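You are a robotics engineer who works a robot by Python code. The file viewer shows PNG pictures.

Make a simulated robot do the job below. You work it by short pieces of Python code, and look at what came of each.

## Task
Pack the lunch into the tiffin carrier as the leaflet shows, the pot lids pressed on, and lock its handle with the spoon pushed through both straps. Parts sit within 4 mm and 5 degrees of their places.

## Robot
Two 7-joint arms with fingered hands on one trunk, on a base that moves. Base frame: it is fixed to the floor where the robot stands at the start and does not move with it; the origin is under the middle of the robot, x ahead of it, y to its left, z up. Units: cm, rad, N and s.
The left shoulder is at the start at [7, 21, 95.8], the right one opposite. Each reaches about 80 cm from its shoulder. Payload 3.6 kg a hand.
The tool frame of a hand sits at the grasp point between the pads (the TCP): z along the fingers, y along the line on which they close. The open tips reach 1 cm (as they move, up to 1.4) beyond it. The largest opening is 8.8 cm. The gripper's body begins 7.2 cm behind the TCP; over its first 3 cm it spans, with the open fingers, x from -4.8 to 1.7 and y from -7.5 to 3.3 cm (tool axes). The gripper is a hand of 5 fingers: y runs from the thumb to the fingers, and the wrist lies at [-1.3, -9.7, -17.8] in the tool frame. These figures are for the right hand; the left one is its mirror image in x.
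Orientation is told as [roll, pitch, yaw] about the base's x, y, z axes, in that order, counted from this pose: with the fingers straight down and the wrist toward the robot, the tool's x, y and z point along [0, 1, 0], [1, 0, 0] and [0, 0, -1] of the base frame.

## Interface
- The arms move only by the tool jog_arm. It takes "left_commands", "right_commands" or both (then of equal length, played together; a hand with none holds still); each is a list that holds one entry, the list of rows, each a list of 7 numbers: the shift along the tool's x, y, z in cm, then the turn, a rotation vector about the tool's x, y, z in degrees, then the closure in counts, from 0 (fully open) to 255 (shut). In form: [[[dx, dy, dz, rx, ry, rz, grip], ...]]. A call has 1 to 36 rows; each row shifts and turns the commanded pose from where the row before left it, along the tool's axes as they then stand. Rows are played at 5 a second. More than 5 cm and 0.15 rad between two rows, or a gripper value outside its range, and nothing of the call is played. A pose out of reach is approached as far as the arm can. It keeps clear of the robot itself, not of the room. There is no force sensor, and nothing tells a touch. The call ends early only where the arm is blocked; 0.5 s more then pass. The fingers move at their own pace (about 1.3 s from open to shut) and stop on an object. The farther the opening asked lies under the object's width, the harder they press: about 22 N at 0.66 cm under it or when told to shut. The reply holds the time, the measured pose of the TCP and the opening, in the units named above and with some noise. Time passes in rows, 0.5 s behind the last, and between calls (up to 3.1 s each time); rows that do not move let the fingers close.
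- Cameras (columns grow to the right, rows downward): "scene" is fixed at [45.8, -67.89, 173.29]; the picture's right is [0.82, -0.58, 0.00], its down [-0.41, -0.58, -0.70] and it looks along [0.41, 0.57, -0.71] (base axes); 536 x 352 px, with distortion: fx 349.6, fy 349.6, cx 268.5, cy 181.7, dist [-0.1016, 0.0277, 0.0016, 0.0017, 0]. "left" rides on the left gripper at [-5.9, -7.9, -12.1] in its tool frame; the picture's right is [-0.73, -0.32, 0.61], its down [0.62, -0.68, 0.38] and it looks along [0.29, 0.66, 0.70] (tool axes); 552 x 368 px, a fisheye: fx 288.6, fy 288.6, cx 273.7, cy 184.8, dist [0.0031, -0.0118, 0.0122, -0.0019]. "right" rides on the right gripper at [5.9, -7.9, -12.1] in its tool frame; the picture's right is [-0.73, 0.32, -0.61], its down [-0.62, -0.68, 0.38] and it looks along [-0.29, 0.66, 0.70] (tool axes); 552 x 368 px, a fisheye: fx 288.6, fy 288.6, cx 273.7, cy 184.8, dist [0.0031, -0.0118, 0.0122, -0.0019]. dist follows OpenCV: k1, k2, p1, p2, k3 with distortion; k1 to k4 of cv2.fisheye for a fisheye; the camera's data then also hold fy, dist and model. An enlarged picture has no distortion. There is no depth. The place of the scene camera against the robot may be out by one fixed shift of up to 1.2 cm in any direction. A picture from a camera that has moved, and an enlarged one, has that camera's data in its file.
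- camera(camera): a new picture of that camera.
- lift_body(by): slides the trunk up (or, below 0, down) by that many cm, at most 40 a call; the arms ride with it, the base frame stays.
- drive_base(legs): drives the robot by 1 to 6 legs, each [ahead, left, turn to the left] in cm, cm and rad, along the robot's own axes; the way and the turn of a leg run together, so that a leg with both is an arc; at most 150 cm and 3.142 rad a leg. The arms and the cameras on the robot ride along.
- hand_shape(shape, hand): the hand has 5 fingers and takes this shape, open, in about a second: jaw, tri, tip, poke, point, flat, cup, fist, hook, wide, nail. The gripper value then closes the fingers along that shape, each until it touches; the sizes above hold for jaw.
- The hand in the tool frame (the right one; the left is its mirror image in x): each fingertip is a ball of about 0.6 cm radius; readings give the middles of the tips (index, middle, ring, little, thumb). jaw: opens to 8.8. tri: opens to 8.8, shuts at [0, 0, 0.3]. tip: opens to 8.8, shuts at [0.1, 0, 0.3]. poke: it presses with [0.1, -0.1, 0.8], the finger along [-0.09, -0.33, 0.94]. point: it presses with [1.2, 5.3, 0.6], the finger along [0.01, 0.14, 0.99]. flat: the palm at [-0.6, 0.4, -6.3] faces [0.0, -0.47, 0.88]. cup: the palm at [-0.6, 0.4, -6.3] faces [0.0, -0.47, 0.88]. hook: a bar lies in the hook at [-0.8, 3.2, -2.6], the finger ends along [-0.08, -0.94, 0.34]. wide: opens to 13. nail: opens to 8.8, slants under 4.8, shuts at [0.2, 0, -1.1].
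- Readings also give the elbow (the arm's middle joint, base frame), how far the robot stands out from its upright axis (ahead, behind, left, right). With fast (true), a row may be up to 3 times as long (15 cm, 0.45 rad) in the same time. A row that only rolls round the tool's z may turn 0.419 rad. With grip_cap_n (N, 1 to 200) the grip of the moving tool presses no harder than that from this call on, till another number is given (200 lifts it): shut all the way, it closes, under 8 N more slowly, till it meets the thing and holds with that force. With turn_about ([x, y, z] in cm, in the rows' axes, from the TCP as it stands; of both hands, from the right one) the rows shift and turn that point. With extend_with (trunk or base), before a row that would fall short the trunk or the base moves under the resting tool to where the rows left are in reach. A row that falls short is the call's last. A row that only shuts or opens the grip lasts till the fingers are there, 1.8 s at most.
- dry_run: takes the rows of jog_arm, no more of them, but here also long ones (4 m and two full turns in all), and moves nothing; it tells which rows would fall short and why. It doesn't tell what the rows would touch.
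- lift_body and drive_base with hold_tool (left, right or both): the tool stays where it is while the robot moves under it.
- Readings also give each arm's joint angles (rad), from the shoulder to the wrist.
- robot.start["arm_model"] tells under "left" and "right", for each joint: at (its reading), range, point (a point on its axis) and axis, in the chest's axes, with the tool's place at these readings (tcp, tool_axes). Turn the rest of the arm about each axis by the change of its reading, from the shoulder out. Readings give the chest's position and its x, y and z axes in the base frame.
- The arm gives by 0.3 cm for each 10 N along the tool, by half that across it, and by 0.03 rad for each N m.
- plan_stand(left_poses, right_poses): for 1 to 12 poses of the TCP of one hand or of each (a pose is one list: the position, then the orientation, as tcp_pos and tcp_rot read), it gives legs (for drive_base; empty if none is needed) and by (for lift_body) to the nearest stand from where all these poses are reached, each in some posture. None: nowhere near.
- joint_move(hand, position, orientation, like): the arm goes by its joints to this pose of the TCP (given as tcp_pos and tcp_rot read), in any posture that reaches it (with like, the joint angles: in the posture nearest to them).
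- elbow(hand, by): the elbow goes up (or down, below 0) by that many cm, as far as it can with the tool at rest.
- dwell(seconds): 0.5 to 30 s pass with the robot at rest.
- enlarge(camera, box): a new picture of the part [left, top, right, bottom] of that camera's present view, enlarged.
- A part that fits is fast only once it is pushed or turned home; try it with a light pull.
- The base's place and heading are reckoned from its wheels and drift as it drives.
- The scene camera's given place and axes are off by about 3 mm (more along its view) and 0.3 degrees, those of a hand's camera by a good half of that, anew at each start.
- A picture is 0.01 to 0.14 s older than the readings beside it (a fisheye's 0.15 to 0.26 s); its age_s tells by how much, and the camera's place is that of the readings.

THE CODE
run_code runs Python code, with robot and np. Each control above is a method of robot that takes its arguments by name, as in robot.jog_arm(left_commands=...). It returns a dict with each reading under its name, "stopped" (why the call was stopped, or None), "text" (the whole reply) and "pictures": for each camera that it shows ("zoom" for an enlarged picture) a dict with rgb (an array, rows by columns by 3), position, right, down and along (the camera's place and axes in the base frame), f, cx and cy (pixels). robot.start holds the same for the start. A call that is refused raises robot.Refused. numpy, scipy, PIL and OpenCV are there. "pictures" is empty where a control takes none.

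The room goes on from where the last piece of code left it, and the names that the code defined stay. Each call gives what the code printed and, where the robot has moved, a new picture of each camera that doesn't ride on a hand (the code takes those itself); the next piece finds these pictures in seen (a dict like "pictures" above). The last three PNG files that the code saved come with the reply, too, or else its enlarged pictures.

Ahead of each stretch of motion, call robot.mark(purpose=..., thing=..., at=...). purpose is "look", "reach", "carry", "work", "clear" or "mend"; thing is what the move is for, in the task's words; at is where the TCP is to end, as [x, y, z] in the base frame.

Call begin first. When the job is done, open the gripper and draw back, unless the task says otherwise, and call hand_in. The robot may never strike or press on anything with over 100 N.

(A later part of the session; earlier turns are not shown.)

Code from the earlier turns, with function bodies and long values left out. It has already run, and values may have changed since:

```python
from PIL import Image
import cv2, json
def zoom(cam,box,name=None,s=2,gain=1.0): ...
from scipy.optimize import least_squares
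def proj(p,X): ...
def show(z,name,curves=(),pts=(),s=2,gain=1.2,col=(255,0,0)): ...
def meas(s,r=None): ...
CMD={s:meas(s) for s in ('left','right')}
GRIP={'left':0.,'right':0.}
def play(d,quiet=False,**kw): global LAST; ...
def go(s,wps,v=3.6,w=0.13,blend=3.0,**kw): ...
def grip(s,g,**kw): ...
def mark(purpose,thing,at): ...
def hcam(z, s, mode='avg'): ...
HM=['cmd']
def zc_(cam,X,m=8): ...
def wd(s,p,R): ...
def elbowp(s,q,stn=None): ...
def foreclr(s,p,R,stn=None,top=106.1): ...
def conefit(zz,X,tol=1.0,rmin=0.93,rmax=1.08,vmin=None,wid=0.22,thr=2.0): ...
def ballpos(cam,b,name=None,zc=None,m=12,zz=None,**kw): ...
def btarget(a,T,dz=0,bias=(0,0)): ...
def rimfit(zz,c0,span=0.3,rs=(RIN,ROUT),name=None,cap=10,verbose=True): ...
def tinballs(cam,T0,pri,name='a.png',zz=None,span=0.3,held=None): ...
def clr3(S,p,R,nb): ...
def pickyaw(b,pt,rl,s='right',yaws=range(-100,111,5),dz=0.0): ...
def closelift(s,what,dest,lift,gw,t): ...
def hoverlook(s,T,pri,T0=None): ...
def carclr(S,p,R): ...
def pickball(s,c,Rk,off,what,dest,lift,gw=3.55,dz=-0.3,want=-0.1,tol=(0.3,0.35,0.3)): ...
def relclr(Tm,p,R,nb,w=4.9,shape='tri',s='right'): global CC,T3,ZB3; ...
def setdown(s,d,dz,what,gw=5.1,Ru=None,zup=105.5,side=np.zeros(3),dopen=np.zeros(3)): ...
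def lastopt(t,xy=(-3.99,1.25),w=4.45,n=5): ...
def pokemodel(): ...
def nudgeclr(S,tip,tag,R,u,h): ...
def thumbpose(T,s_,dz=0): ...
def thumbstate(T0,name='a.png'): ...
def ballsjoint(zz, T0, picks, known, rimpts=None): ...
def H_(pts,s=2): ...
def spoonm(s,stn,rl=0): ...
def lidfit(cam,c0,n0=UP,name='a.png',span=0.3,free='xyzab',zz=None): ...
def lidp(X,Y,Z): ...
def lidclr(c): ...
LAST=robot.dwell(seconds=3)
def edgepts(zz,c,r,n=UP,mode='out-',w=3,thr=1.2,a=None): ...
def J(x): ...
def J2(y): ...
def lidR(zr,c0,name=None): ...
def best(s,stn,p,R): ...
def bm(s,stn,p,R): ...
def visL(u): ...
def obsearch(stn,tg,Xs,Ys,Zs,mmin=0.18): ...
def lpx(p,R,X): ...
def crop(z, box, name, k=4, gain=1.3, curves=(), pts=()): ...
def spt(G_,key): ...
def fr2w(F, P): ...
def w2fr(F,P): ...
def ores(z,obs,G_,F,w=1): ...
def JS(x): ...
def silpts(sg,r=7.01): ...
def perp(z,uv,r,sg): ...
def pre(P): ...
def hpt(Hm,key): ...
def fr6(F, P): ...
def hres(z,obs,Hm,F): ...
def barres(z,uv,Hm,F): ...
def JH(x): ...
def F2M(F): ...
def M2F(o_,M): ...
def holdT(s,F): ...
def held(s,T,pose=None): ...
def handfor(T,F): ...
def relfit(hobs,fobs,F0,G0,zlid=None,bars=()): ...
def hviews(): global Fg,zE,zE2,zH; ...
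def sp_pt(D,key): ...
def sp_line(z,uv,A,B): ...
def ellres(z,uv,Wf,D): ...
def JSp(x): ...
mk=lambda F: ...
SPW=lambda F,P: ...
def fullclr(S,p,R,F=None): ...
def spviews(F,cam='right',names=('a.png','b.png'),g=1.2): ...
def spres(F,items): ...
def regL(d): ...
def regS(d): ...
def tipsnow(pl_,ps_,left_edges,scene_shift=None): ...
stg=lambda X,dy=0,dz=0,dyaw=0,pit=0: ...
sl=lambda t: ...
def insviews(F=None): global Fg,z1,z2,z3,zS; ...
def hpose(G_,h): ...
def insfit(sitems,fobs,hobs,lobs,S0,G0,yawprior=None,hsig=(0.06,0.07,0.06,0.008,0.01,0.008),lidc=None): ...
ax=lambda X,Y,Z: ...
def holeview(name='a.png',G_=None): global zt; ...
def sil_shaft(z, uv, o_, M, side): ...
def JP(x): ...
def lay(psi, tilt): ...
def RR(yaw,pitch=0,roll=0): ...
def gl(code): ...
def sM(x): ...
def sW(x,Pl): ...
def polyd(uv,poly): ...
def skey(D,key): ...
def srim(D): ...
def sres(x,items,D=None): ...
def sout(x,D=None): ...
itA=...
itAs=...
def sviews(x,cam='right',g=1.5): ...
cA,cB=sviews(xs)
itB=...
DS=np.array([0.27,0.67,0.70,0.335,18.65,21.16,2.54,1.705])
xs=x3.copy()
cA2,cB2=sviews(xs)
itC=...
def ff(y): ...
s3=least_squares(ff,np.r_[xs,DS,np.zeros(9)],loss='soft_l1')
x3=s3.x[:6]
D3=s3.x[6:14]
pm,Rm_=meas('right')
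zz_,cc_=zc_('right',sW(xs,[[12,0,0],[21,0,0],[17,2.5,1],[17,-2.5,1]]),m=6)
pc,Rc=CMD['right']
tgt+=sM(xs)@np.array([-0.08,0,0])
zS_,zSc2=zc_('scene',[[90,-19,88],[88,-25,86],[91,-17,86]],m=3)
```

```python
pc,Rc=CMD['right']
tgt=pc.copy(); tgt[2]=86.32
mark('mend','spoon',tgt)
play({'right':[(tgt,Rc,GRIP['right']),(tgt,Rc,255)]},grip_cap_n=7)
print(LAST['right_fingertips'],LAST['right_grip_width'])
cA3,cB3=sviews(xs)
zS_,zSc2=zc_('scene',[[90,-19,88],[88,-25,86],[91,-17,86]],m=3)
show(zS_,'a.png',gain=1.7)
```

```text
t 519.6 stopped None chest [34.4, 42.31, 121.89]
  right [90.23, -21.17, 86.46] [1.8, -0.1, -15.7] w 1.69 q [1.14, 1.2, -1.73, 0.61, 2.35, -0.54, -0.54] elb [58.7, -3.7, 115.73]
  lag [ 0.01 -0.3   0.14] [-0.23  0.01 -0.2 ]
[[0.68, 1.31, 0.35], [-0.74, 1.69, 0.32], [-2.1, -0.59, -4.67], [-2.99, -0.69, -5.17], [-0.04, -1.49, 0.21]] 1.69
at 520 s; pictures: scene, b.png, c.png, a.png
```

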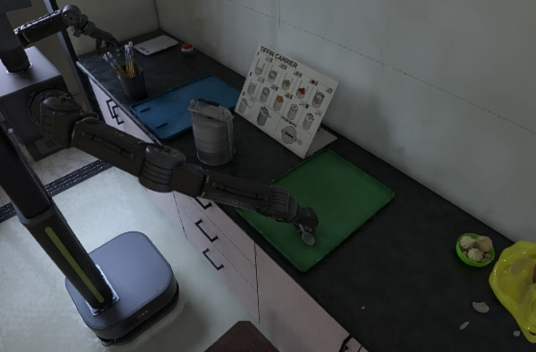

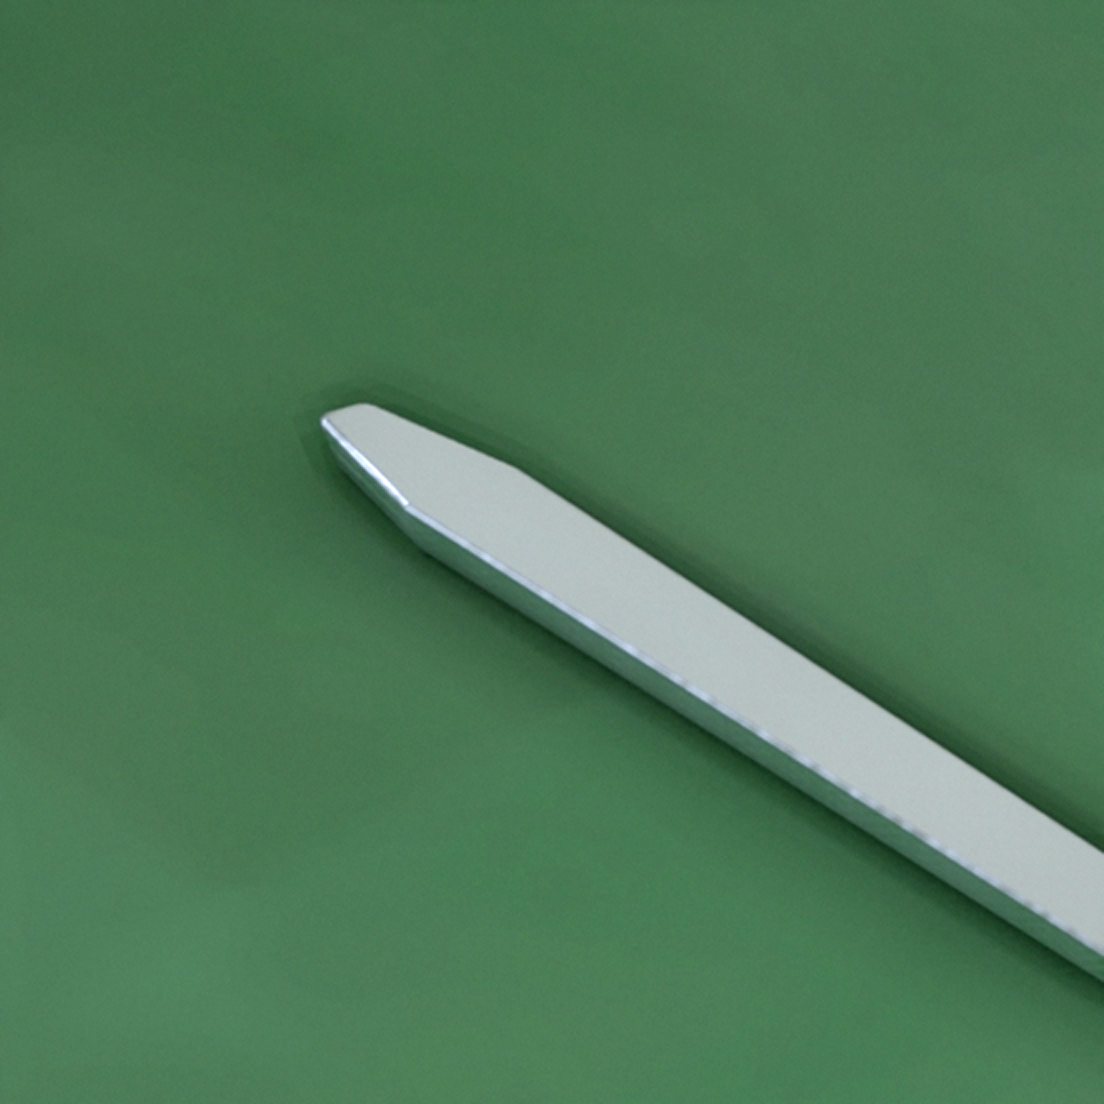

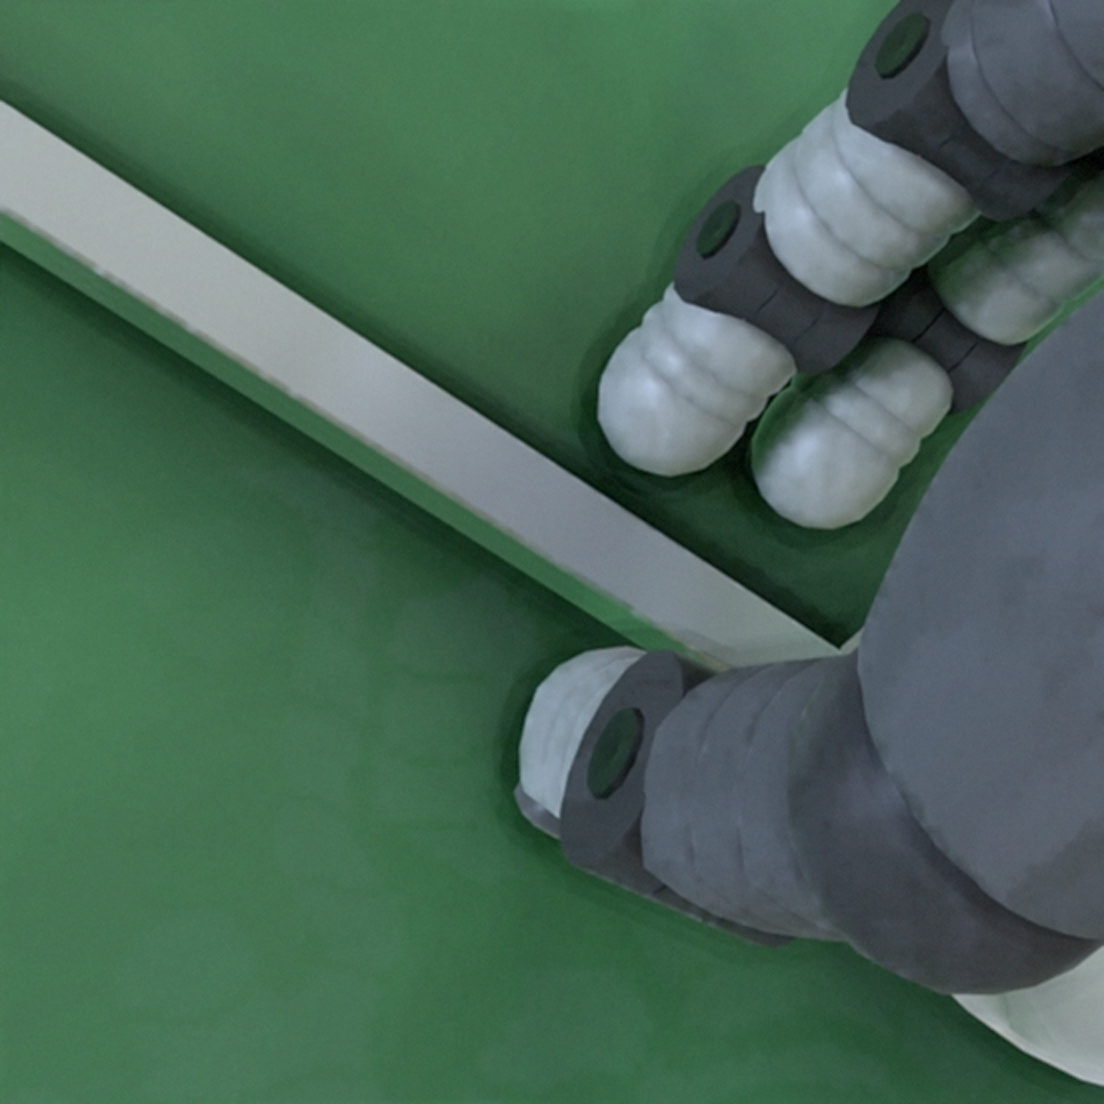

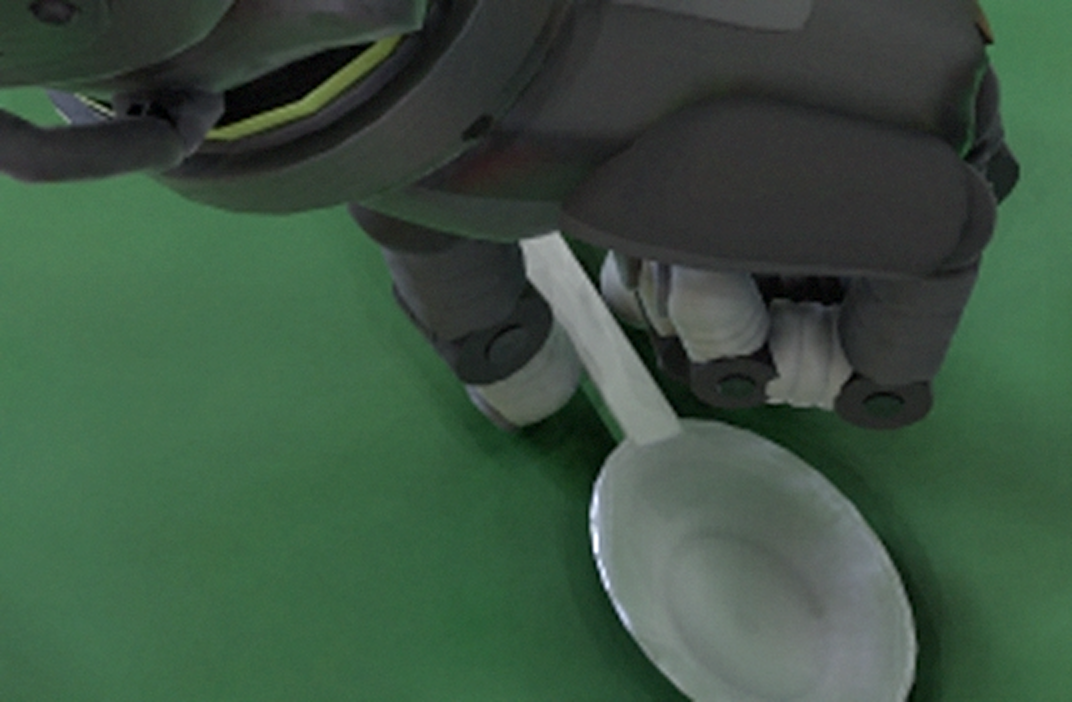

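```python
grip('right',255)
print(LAST['right_fingertips'],LAST['right_grip_width'])
cA3,cB3=sviews(xs)
zS_,zSc2=zc_('scene',[[90,-19,88],[88,-25,86],[91,-17,86]],m=3)
show(zS_,'a.png',gain=1.7)
```

```text
t 520.8 stopped None chest [34.4, 42.33, 121.89]
  right [90.2, -21.13, 86.44] [1.8, 0.0, -15.7] w 0.32 q [1.14, 1.2, -1.73, 0.61, 2.35, -0.54, -0.54] elb [58.96, -4.07, 115.55]
  lag [-0.02 -0.26  0.12] [-0.22  0.06 -0.2 ]
[[0.78, 0.49, 0.47], [-0.86, 0.58, 0.36], [-2.1, -0.59, -4.67], [-2.95, -0.72, -5.39], [0.03, -1.17, 0.28]] 0.32
at 521 s; pictures: scene, b.png, c.png, a.png
```

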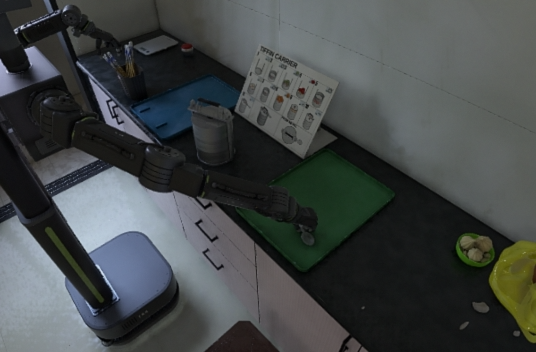

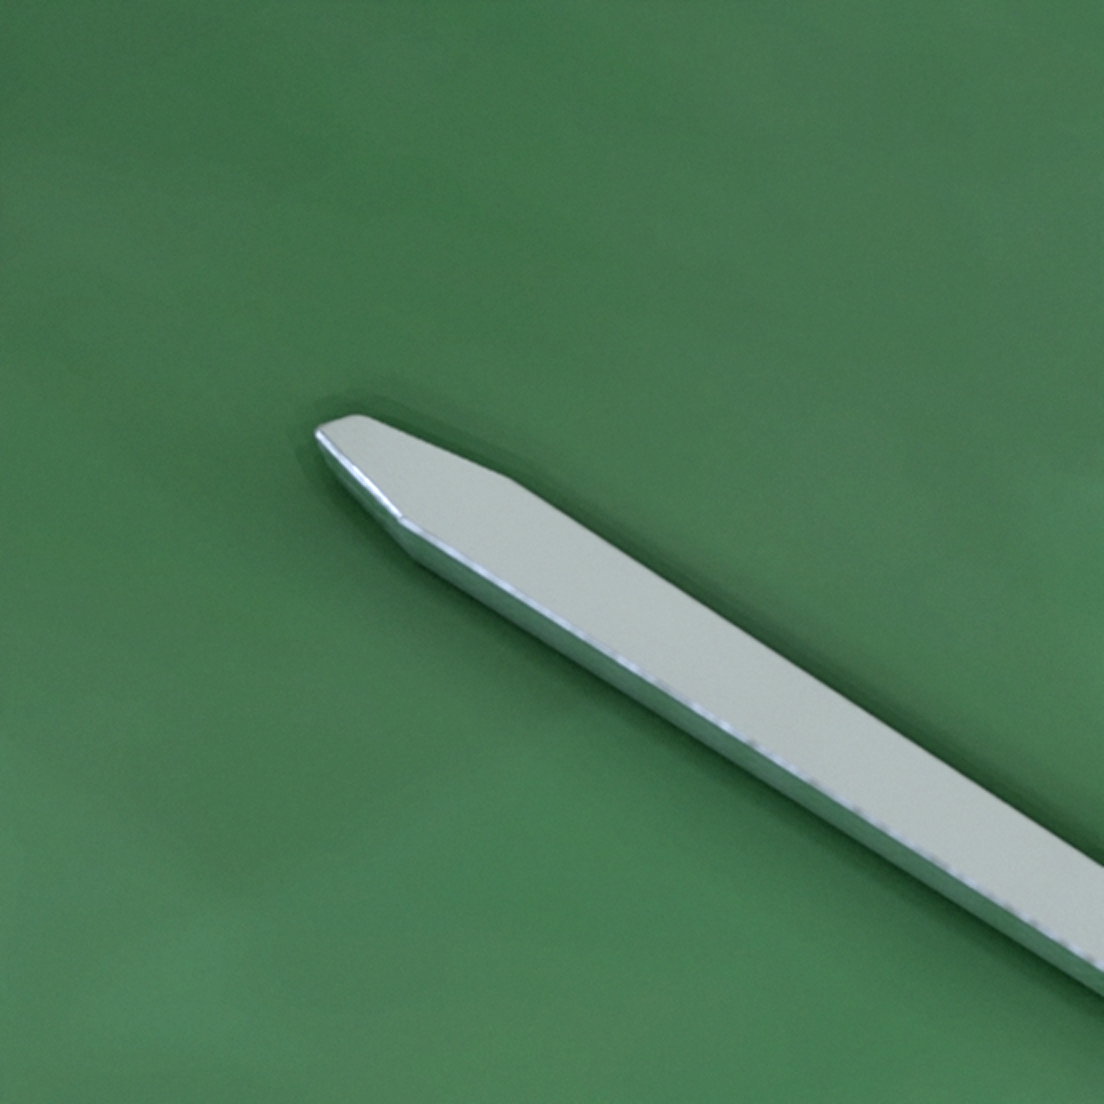

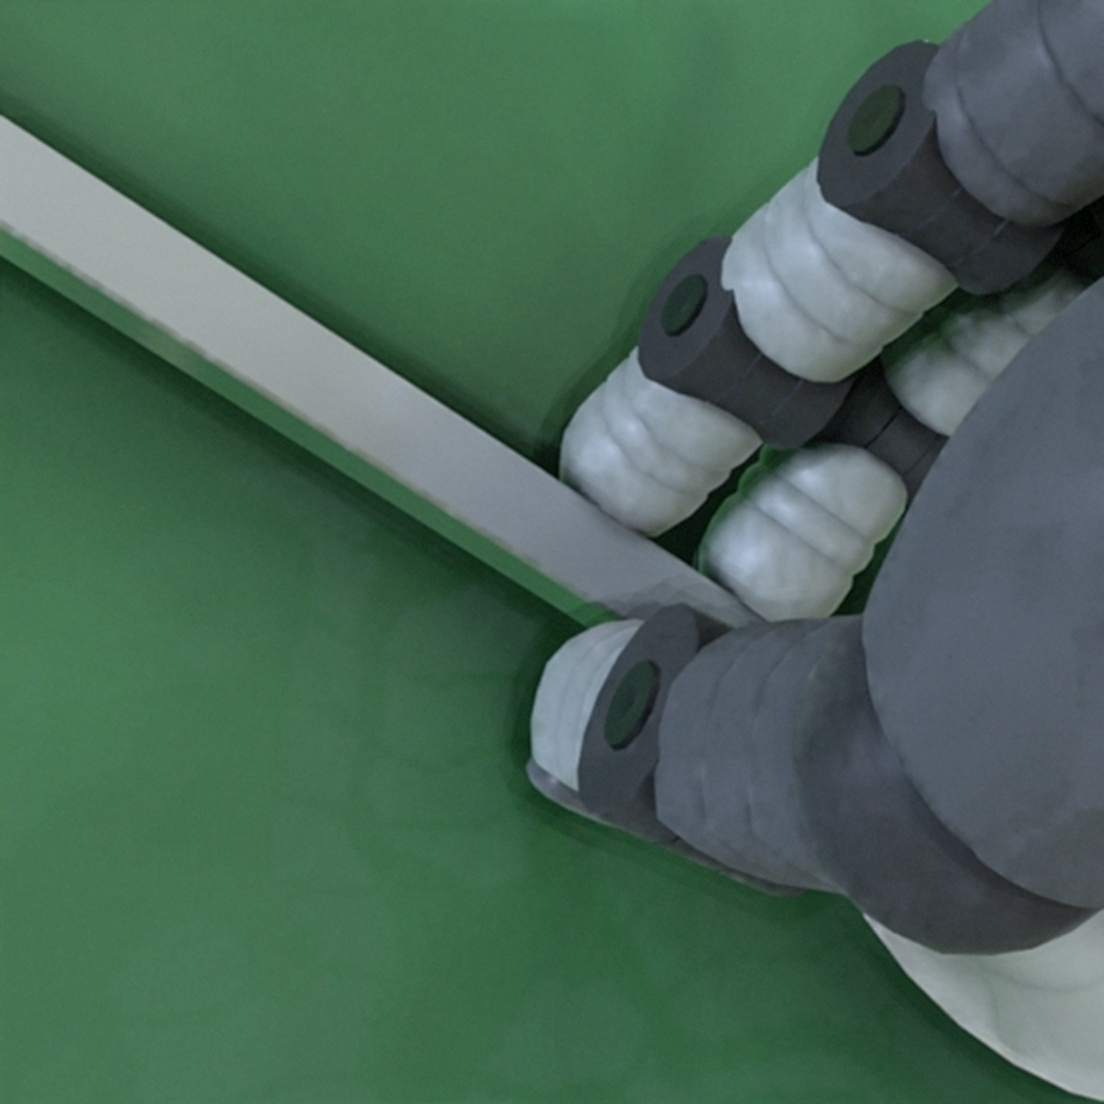

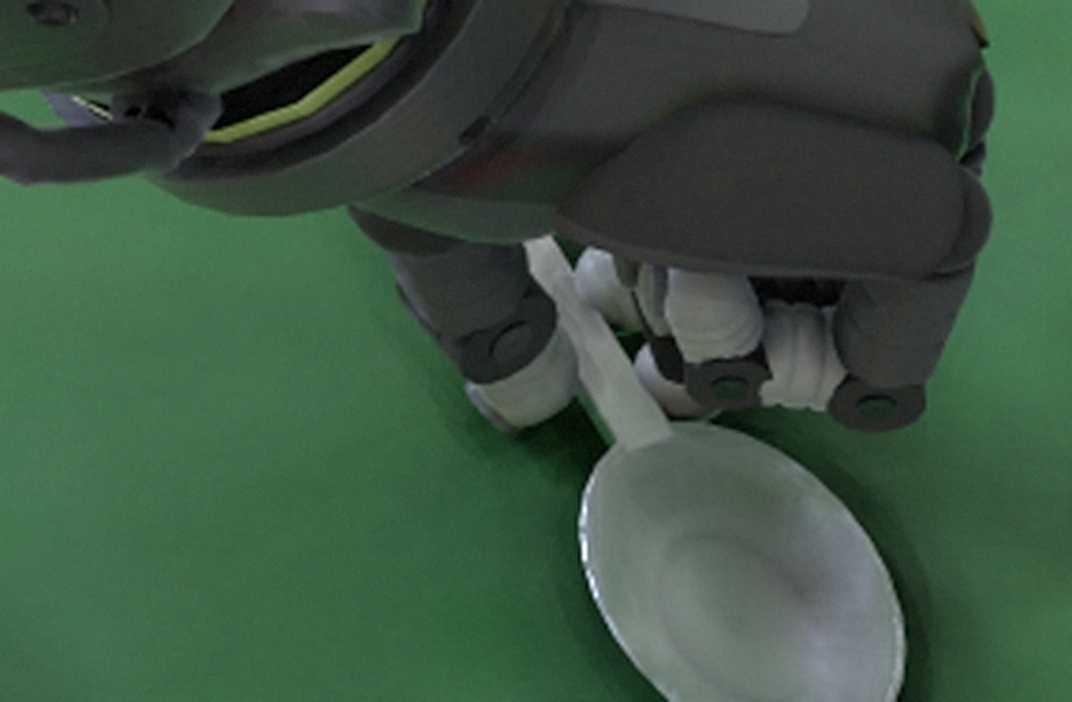

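```python
itD=[(cA3,'p','btT',[(363,413)],0.4),(cA3,'p','ftT',[(314,431)],0.4),(cA3,'p','btS',[(511,479)],0.3),(cA3,'p','ftS',[(402,519)],0.3),(cA3,'p','fbS',[(415,559)],0.3),
(cA3,'e','bt',[(700,599),(900,733),(1100,866)],0.7),(cA3,'e','ft',[(700,709),(900,838),(1100,966)],0.4),(cA3,'e','fb',[(700,740),(900,868),(1100,994)],0.5),
(cB3,'e','bt',[(2,116),(400,375),(740,602)],0.7),(cB3,'e','ft',[(2,224),(400,478),(610,611)],0.5),(cB3,'e','fb',[(2,256),(400,507),(580,622)],0.5),
(cB3,'b',None,[(864,916),(900,965),(960,1025),(1020,1068),(1100,1102)],0.3)]
DS=D3.copy()
sD=least_squares(lambda x:np.r_[sres(x,itD),x[5]/0.03,(x[4]-np.radians(-1.06))/0.002],xs,loss='soft_l1'); xD=sD.x
print(xD[:3],np.degrees(xD[3:]),np.round(sD.fun,1))
def s2tool(x,pose): return (pose[1].T@(x[:3]-pose[0]),pose[1].T@sM(x))
def tool2s(T,pose):
    o_=pose[0]+pose[1]@T[0]; M_1=pose[1]@T[1]
    X_=M_1[:,0]; psi_=np.arctan2(X_[0],-X_[1]); pi_=-np.arcsin(X_[2])
    B_=sM(np.array([0,0,0,psi_,pi_,0])); ro_=-np.arctan2(B_[:,2]@M_1[:,1],B_[:,1]@M_1[:,1])
    return np.r_[o_,psi_,pi_,ro_]
TD=s2tool(xD,CMD['right']); print(TD, tool2s(TD,CMD['right'])-xD)
for t_ in (0,1,4): print('tip in spoon',np.round((np.array(LAST['right_fingertips'][t_])-TD[0])@TD[1],2))
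zf=robot.camera(camera='right')['pictures']['right']; cf=hcam(zf,'right',HM[0])
ut=proj(cf,sW(xD,[[0.7,0,0],[15,0,0],[20,-1,0]])); print(ut)
BOXT=[int(ut[0,0])-28,int(ut[0,1])-28,int(ut[0,0])+28,int(ut[0,1])+28]
BOXT=[max(BOXT[0],0),max(BOXT[1],0),max(BOXT[0],0)+62,max(BOXT[1],0)+62]
BOXN=[200,190,330,320]
refT=zoom('right',BOXT); refN=zoom('right',BOXN)
pc,Rc=CMD['right']
mark('carry','spoon',pc+[0,0,3.2])
go('right',[(pc+[0,0,3.2],Rc,255)],v=0.8,w=0.05)
print(LAST['right_fingertips'],LAST['right_grip_width'])
nT=zoom('right',BOXT); nN=zoom('right',BOXN)
def cmpim(a_,b_,name,g=1.5):
    im=np.concatenate([a_['rgb'],b_['rgb']],1).astype(float)*g
    Image.fromarray(np.clip(im,0,255).astype(np.uint8)).resize((im.shape[1]*3//2,im.shape[0]*3//2),Image.BICUBIC).save(name)
cmpim(refT,nT,'b.png'); cmpim(refN,nN,'c.png')
zS_,zSc2=zc_('scene',[[90,-19,91],[87,-29,88],[93,-4,88]],m=6)
show(zS_,'a.png',gain=1.5)
```

```text
[93.875 -4.098 85.646] [-12.441  -1.062  -0.389] [-0.1  0.3  0.2 -0.5  0.3  0.  -0.5 -0.2  0.2  0.1 -0.8 -0.   0.5 -0.1  0.   0.1  0.1  0.3  0.2  0.1 -0.5  0.6 -0.3 -0.4 -0.6  0.2 -0.2 -0.   0.2  0.1  0.1
  0.2  0.3 -0.2 -0. ]
(array([17.107, -0.964,  1.272]), array([[-0.997,  0.054,  0.053],
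       [ 0.053,  0.999, -0.008],
       [-0.053, -0.005, -0.999]])) [ 0. -0. -0. -0. -0.  0.]
tip in spoon [16.4   0.58 -0.08]
tip in spoon [18.05  0.58 -0.05]
tip in spoon [17.07 -1.12  0.09]
[[ 29.147  72.418]
 [225.107 218.857]
 [290.196 277.67 ]]
t 522.2 stopped None chest [34.41, 42.26, 121.89]
  right [90.2, -21.06, 89.5] [1.8, 0.1, -15.7] w 0.26 q [1.26, 1.26, -1.78, 0.72, 2.2, -0.56, -0.41] elb [57.61, -5.02, 117.75]
  lag [-0.02 -0.19 -0.02] [-0.18  0.17 -0.2 ]
[[0.71, 0.52, 0.2], [-0.67, 0.54, 0.32], [-2.08, -0.52, -5.42], [-3.11, -0.53, -5.83], [0.03, -1.0, 0.21]] 0.26
at 522 s; pictures: scene, b.png, c.png, a.png
```

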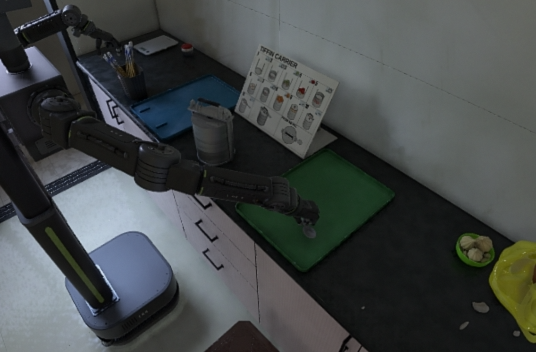

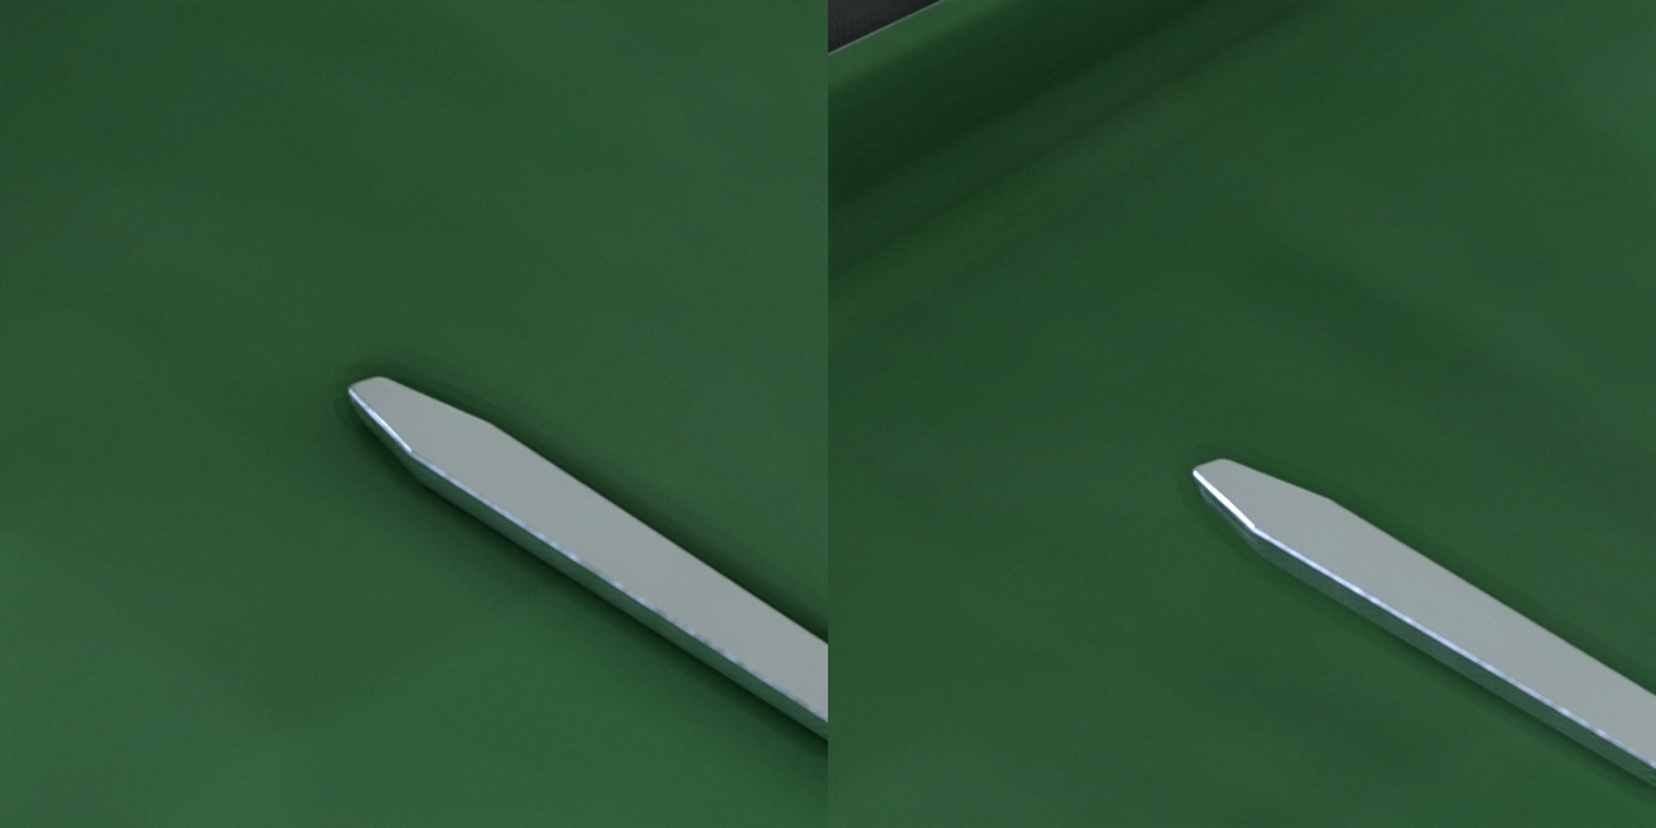

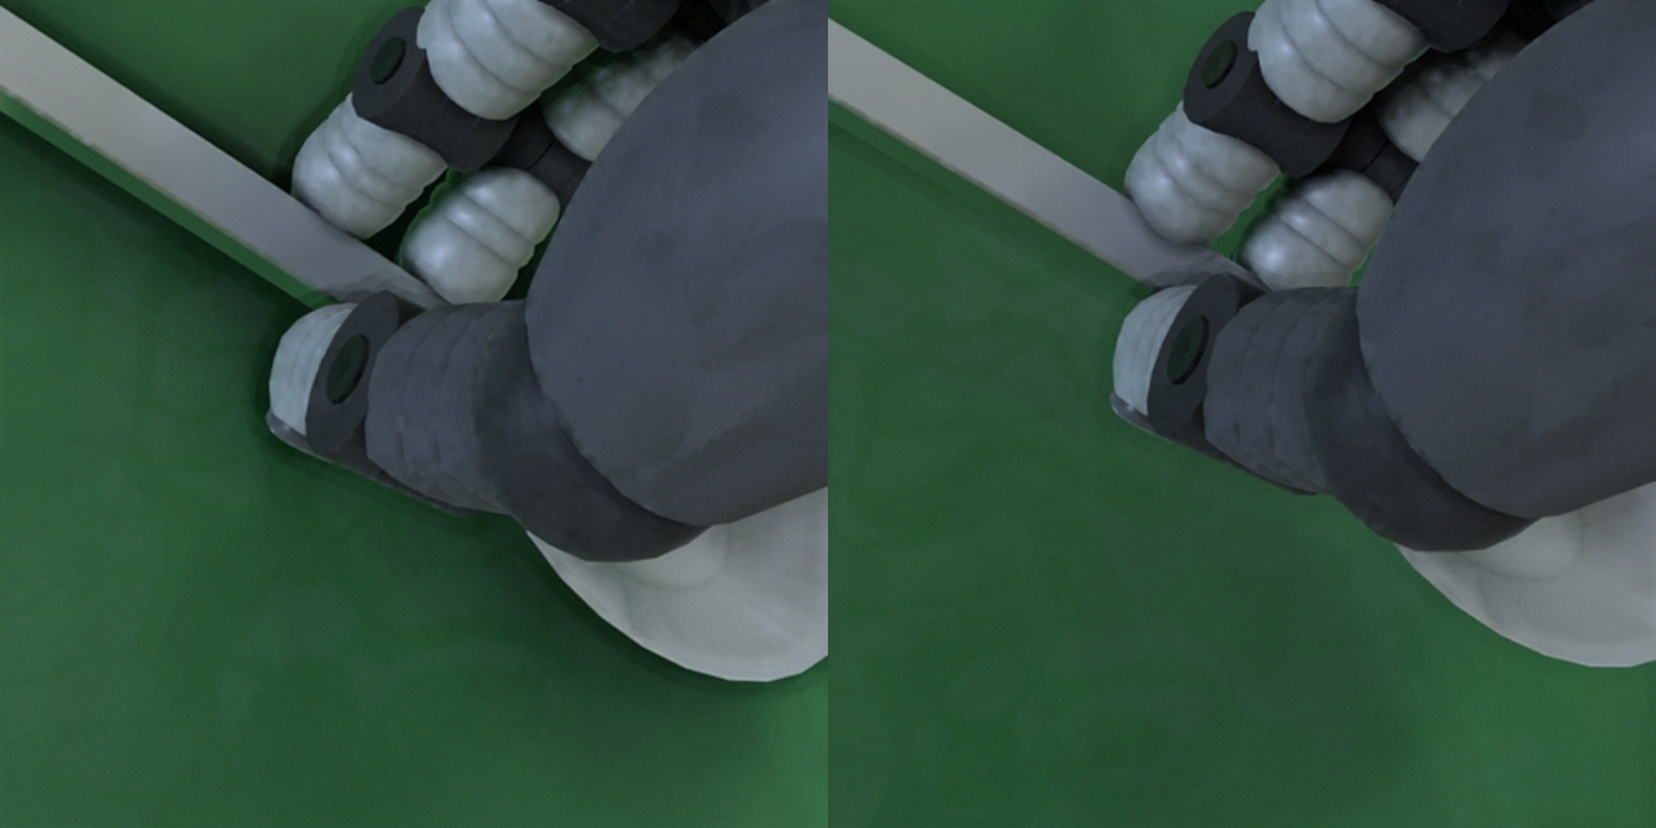

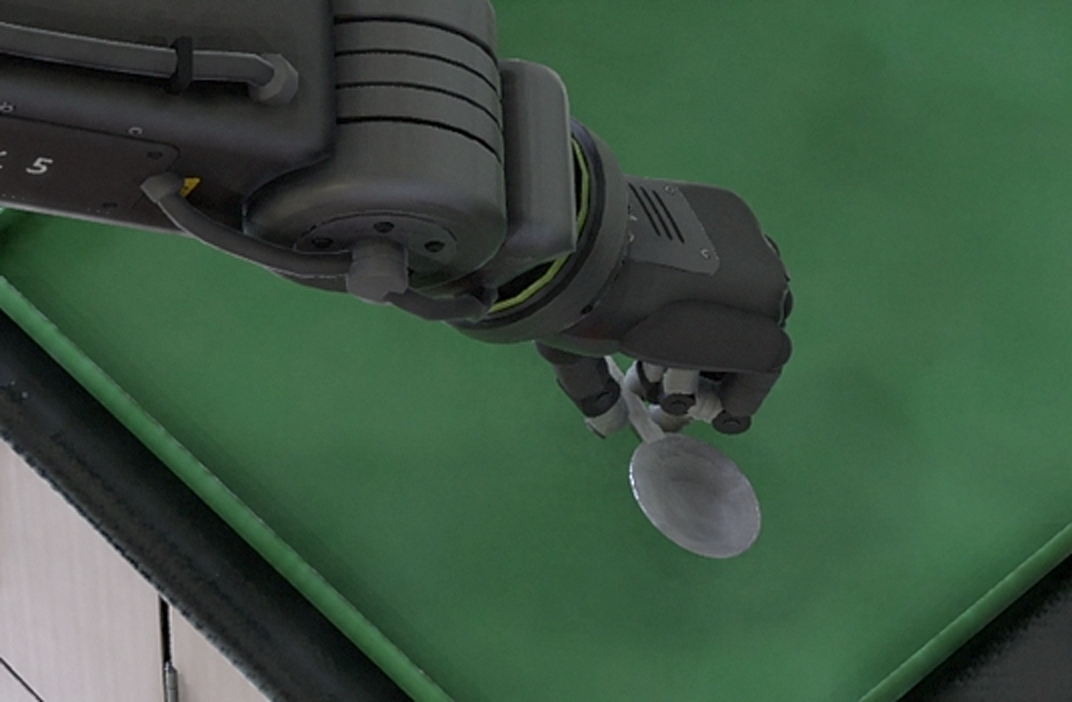

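```python
cT,cN=hcam(nT,'right',HM[0]),hcam(nN,'right',HM[0])
k=lambda L:[(a_*4/3,b_*4/3) for a_,b_ in L]
itE=[(cT,'p','btT',k([(399,458)]),0.4),(cT,'p','ftT',k([(364,470)]),0.4),(cT,'p','btS',k([(503,500)]),0.3),(cT,'p','ftS',k([(425,527)]),0.3),(cT,'p','fbS',k([(432,557)]),0.2),
(cT,'e','bt',k([(826,694)]),0.7),(cT,'e','ft',k([(826,766)]),0.4),(cT,'e','fb',k([(826,787)]),0.5),
(cN,'e','bt',k([(2,20),(297,190)]),0.7),(cN,'e','ft',k([(2,97),(300,278)]),0.5),
(cN,'b',None,k([(566,545),(620,595),(680,635),(740,660),(790,666),(826,662)]),0.3),
(zSc2,'b',None,[(720,558),(748,548),(760,520),(752,488),(730,458),(700,438),(675,433),(642,442),(630,468),(636,500),(660,531),(690,551)],0.0)]
x0=tool2s(TD,CMD['right'])
sE=least_squares(lambda x:np.r_[sres(x,itE),x[5]/0.2],x0,loss='soft_l1'); xE=sE.x
print(x0[:3],np.degrees(x0[3:]));print(xE[:3],np.degrees(xE[3:]),np.round(sE.fun,1))
TE=s2tool(xE,CMD['right'])
for t_ in (0,1,4): print('tip in spoon',np.round((np.array(LAST['right_fingertips'][t_])-TE[0])@TE[1],2))
show(cT,'b.png',curves=sout(xE),gain=1.5); show(cN,'c.png',curves=sout(xE),gain=1.5); show(zSc2,'a.png',curves=sout(xE),gain=1.5)
```

```text
[93.875 -4.098 88.846] [-12.441  -1.062  -0.389]
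[93.686 -4.135 88.076] [-11.71   -3.942   2.155] [-0.4  0.3  0.1 -0.1  0.1  0.  -0.4  0.2  0.5  0.1 -0.2  0.2  0.3  0.7 -2.4  0.1  1.8  0.3 -0.3 -0.4 -0.2 -0.2  0.3  0.   0.   0.   0.  -0.  -0.  -0.  -0.
 -0.   0.   0.   0.   0.2]
tip in spoon [16.46  0.57  0.16]
tip in spoon [17.82  0.51 -0.11]
tip in spoon [17.03 -0.99  0.03]
at 522 s; pictures: b.png, c.png, a.png
```

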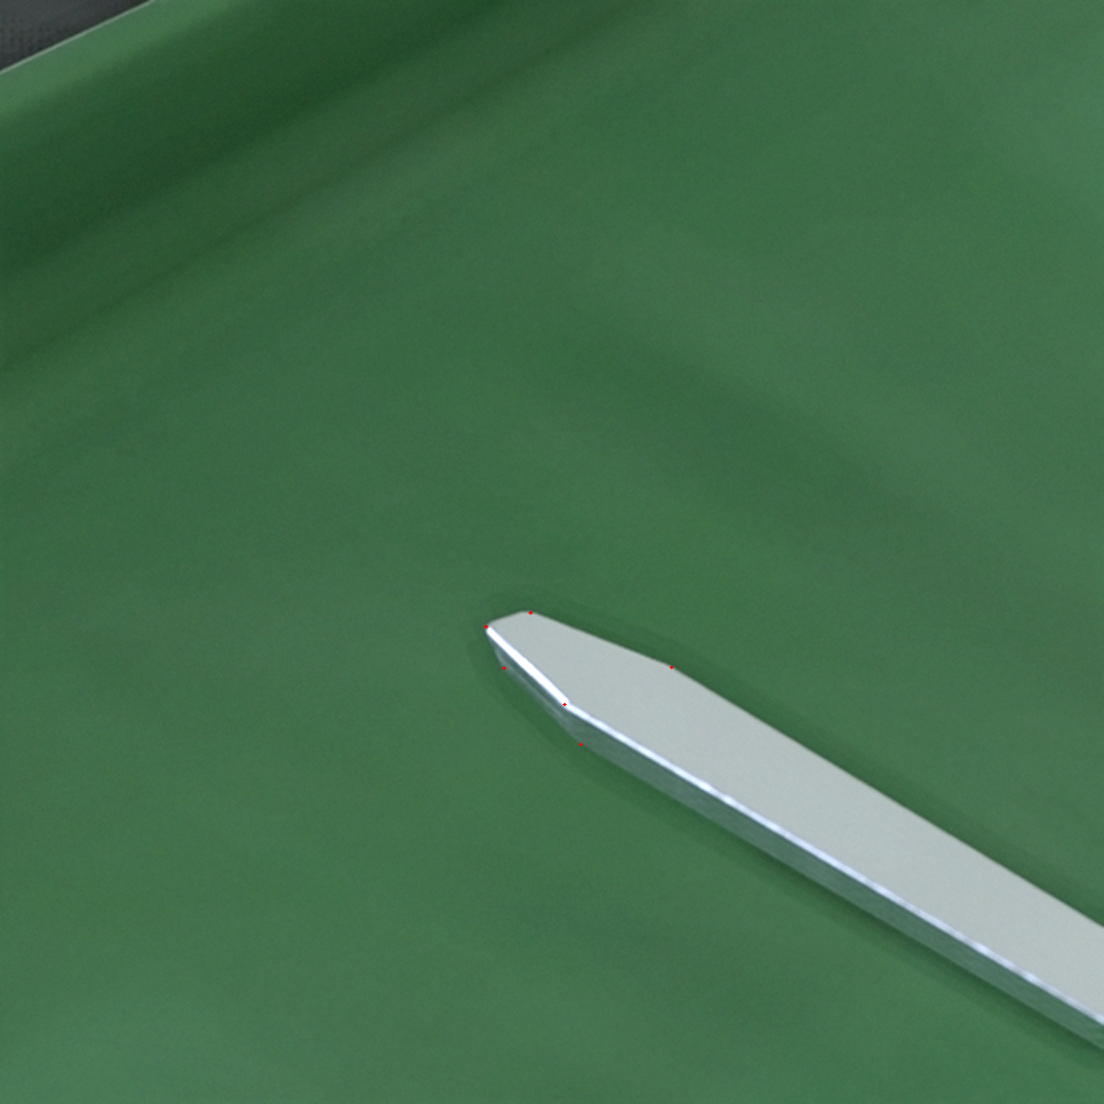

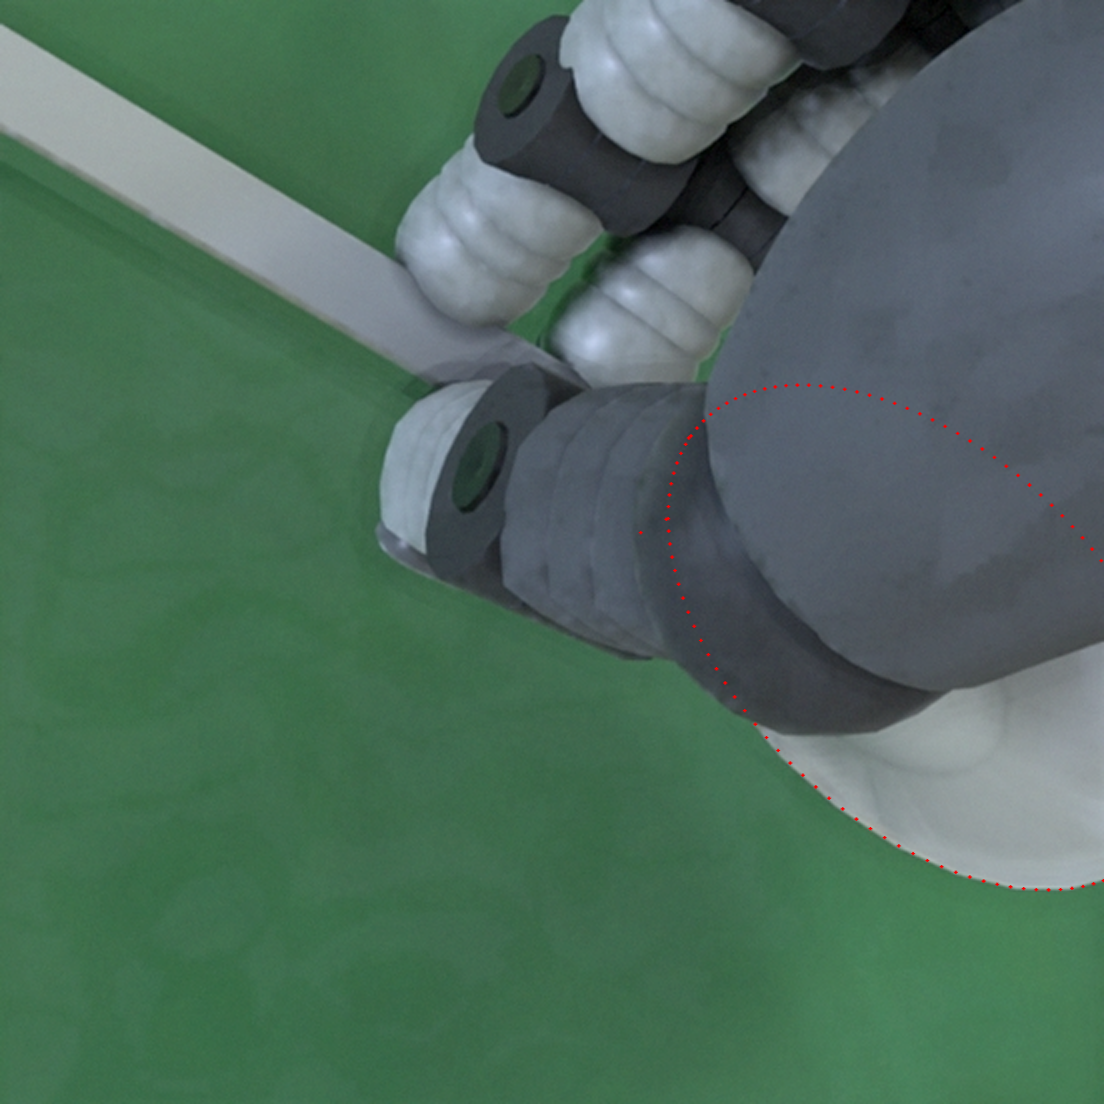

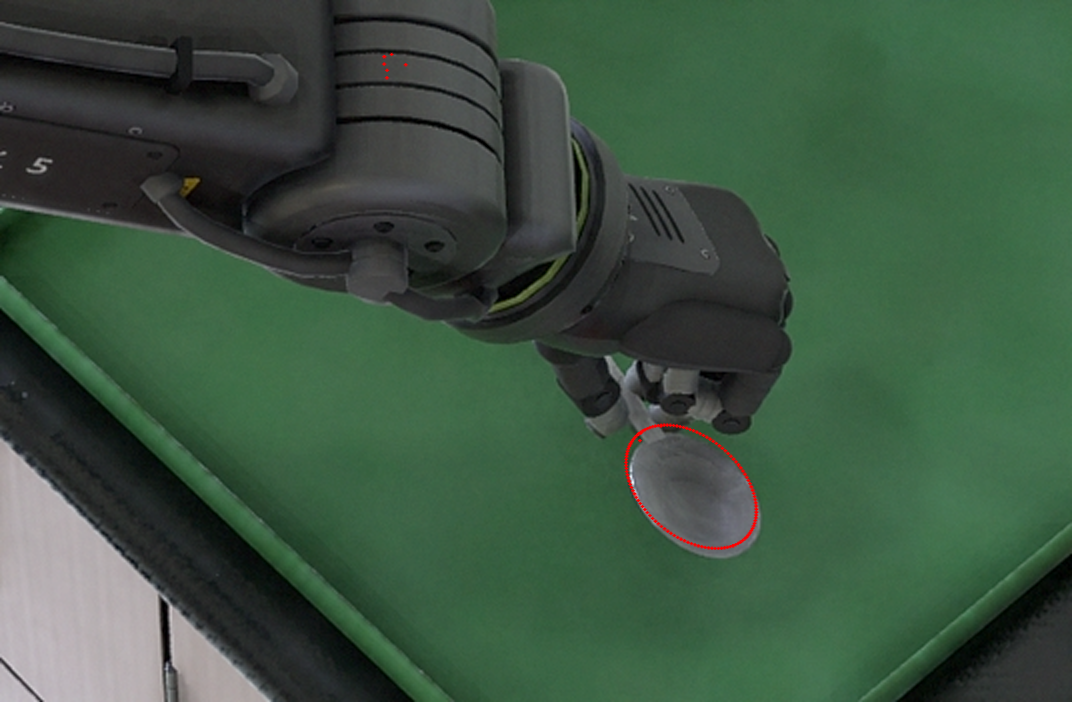

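```python
def shift(a_,b_,box=None):
    A_=cv2.cvtColor(a_['rgb'],cv2.COLOR_RGB2GRAY).astype(np.float32);B_=cv2.cvtColor(b_['rgb'],cv2.COLOR_RGB2GRAY).astype(np.float32)
    x0_,y0_,x1_,y1_=box
    r_=cv2.matchTemplate(B_,A_[y0_:y1_,x0_:x1_],cv2.TM_CCOEFF_NORMED); _,mv,_,ml=cv2.minMaxLoc(r_)
    x_,y_=ml
    sub=lambda a,b,c:(a-c)/(2*(a-2*b+c))
    return round(x_-x0_+sub(r_[y_,x_-1],r_[y_,x_],r_[y_,x_+1]),2),round(y_-y0_+sub(r_[y_-1,x_],r_[y_,x_],r_[y_+1,x_]),2),round(mv,3)
LAST=robot.dwell(seconds=2)
print(LAST['clock'],LAST['right_fingertips'],LAST['right_grip_width'])
nT2=zoom('right',BOXT); nN2=zoom('right',BOXN)
print(shift(nT,nT2,(225,285,380,400)),shift(nN,nN2,(370,350,545,470)),shift(nN,nN2,(195,60,300,170)),shift(nN,nN2,(180,175,280,300)))
cmpim(nT,nT2,'b.png'); cmpim(nN,nN2,'c.png')
```

```text
524.2 [[0.71, 0.52, 0.2], [-0.67, 0.54, 0.32], [-2.08, -0.52, -5.42], [-3.11, -0.53, -5.83], [0.03, -1.0, 0.21]] 0.26
(np.float32(-4.19), np.float32(-4.92), 0.994) (np.float32(-0.54), np.float32(-0.08), 0.996) (np.float32(-0.01), np.float32(0.03), 0.998) (np.float32(0.02), np.float32(-0.01), 0.997)
at 524 s; pictures: scene, b.png, c.png
```

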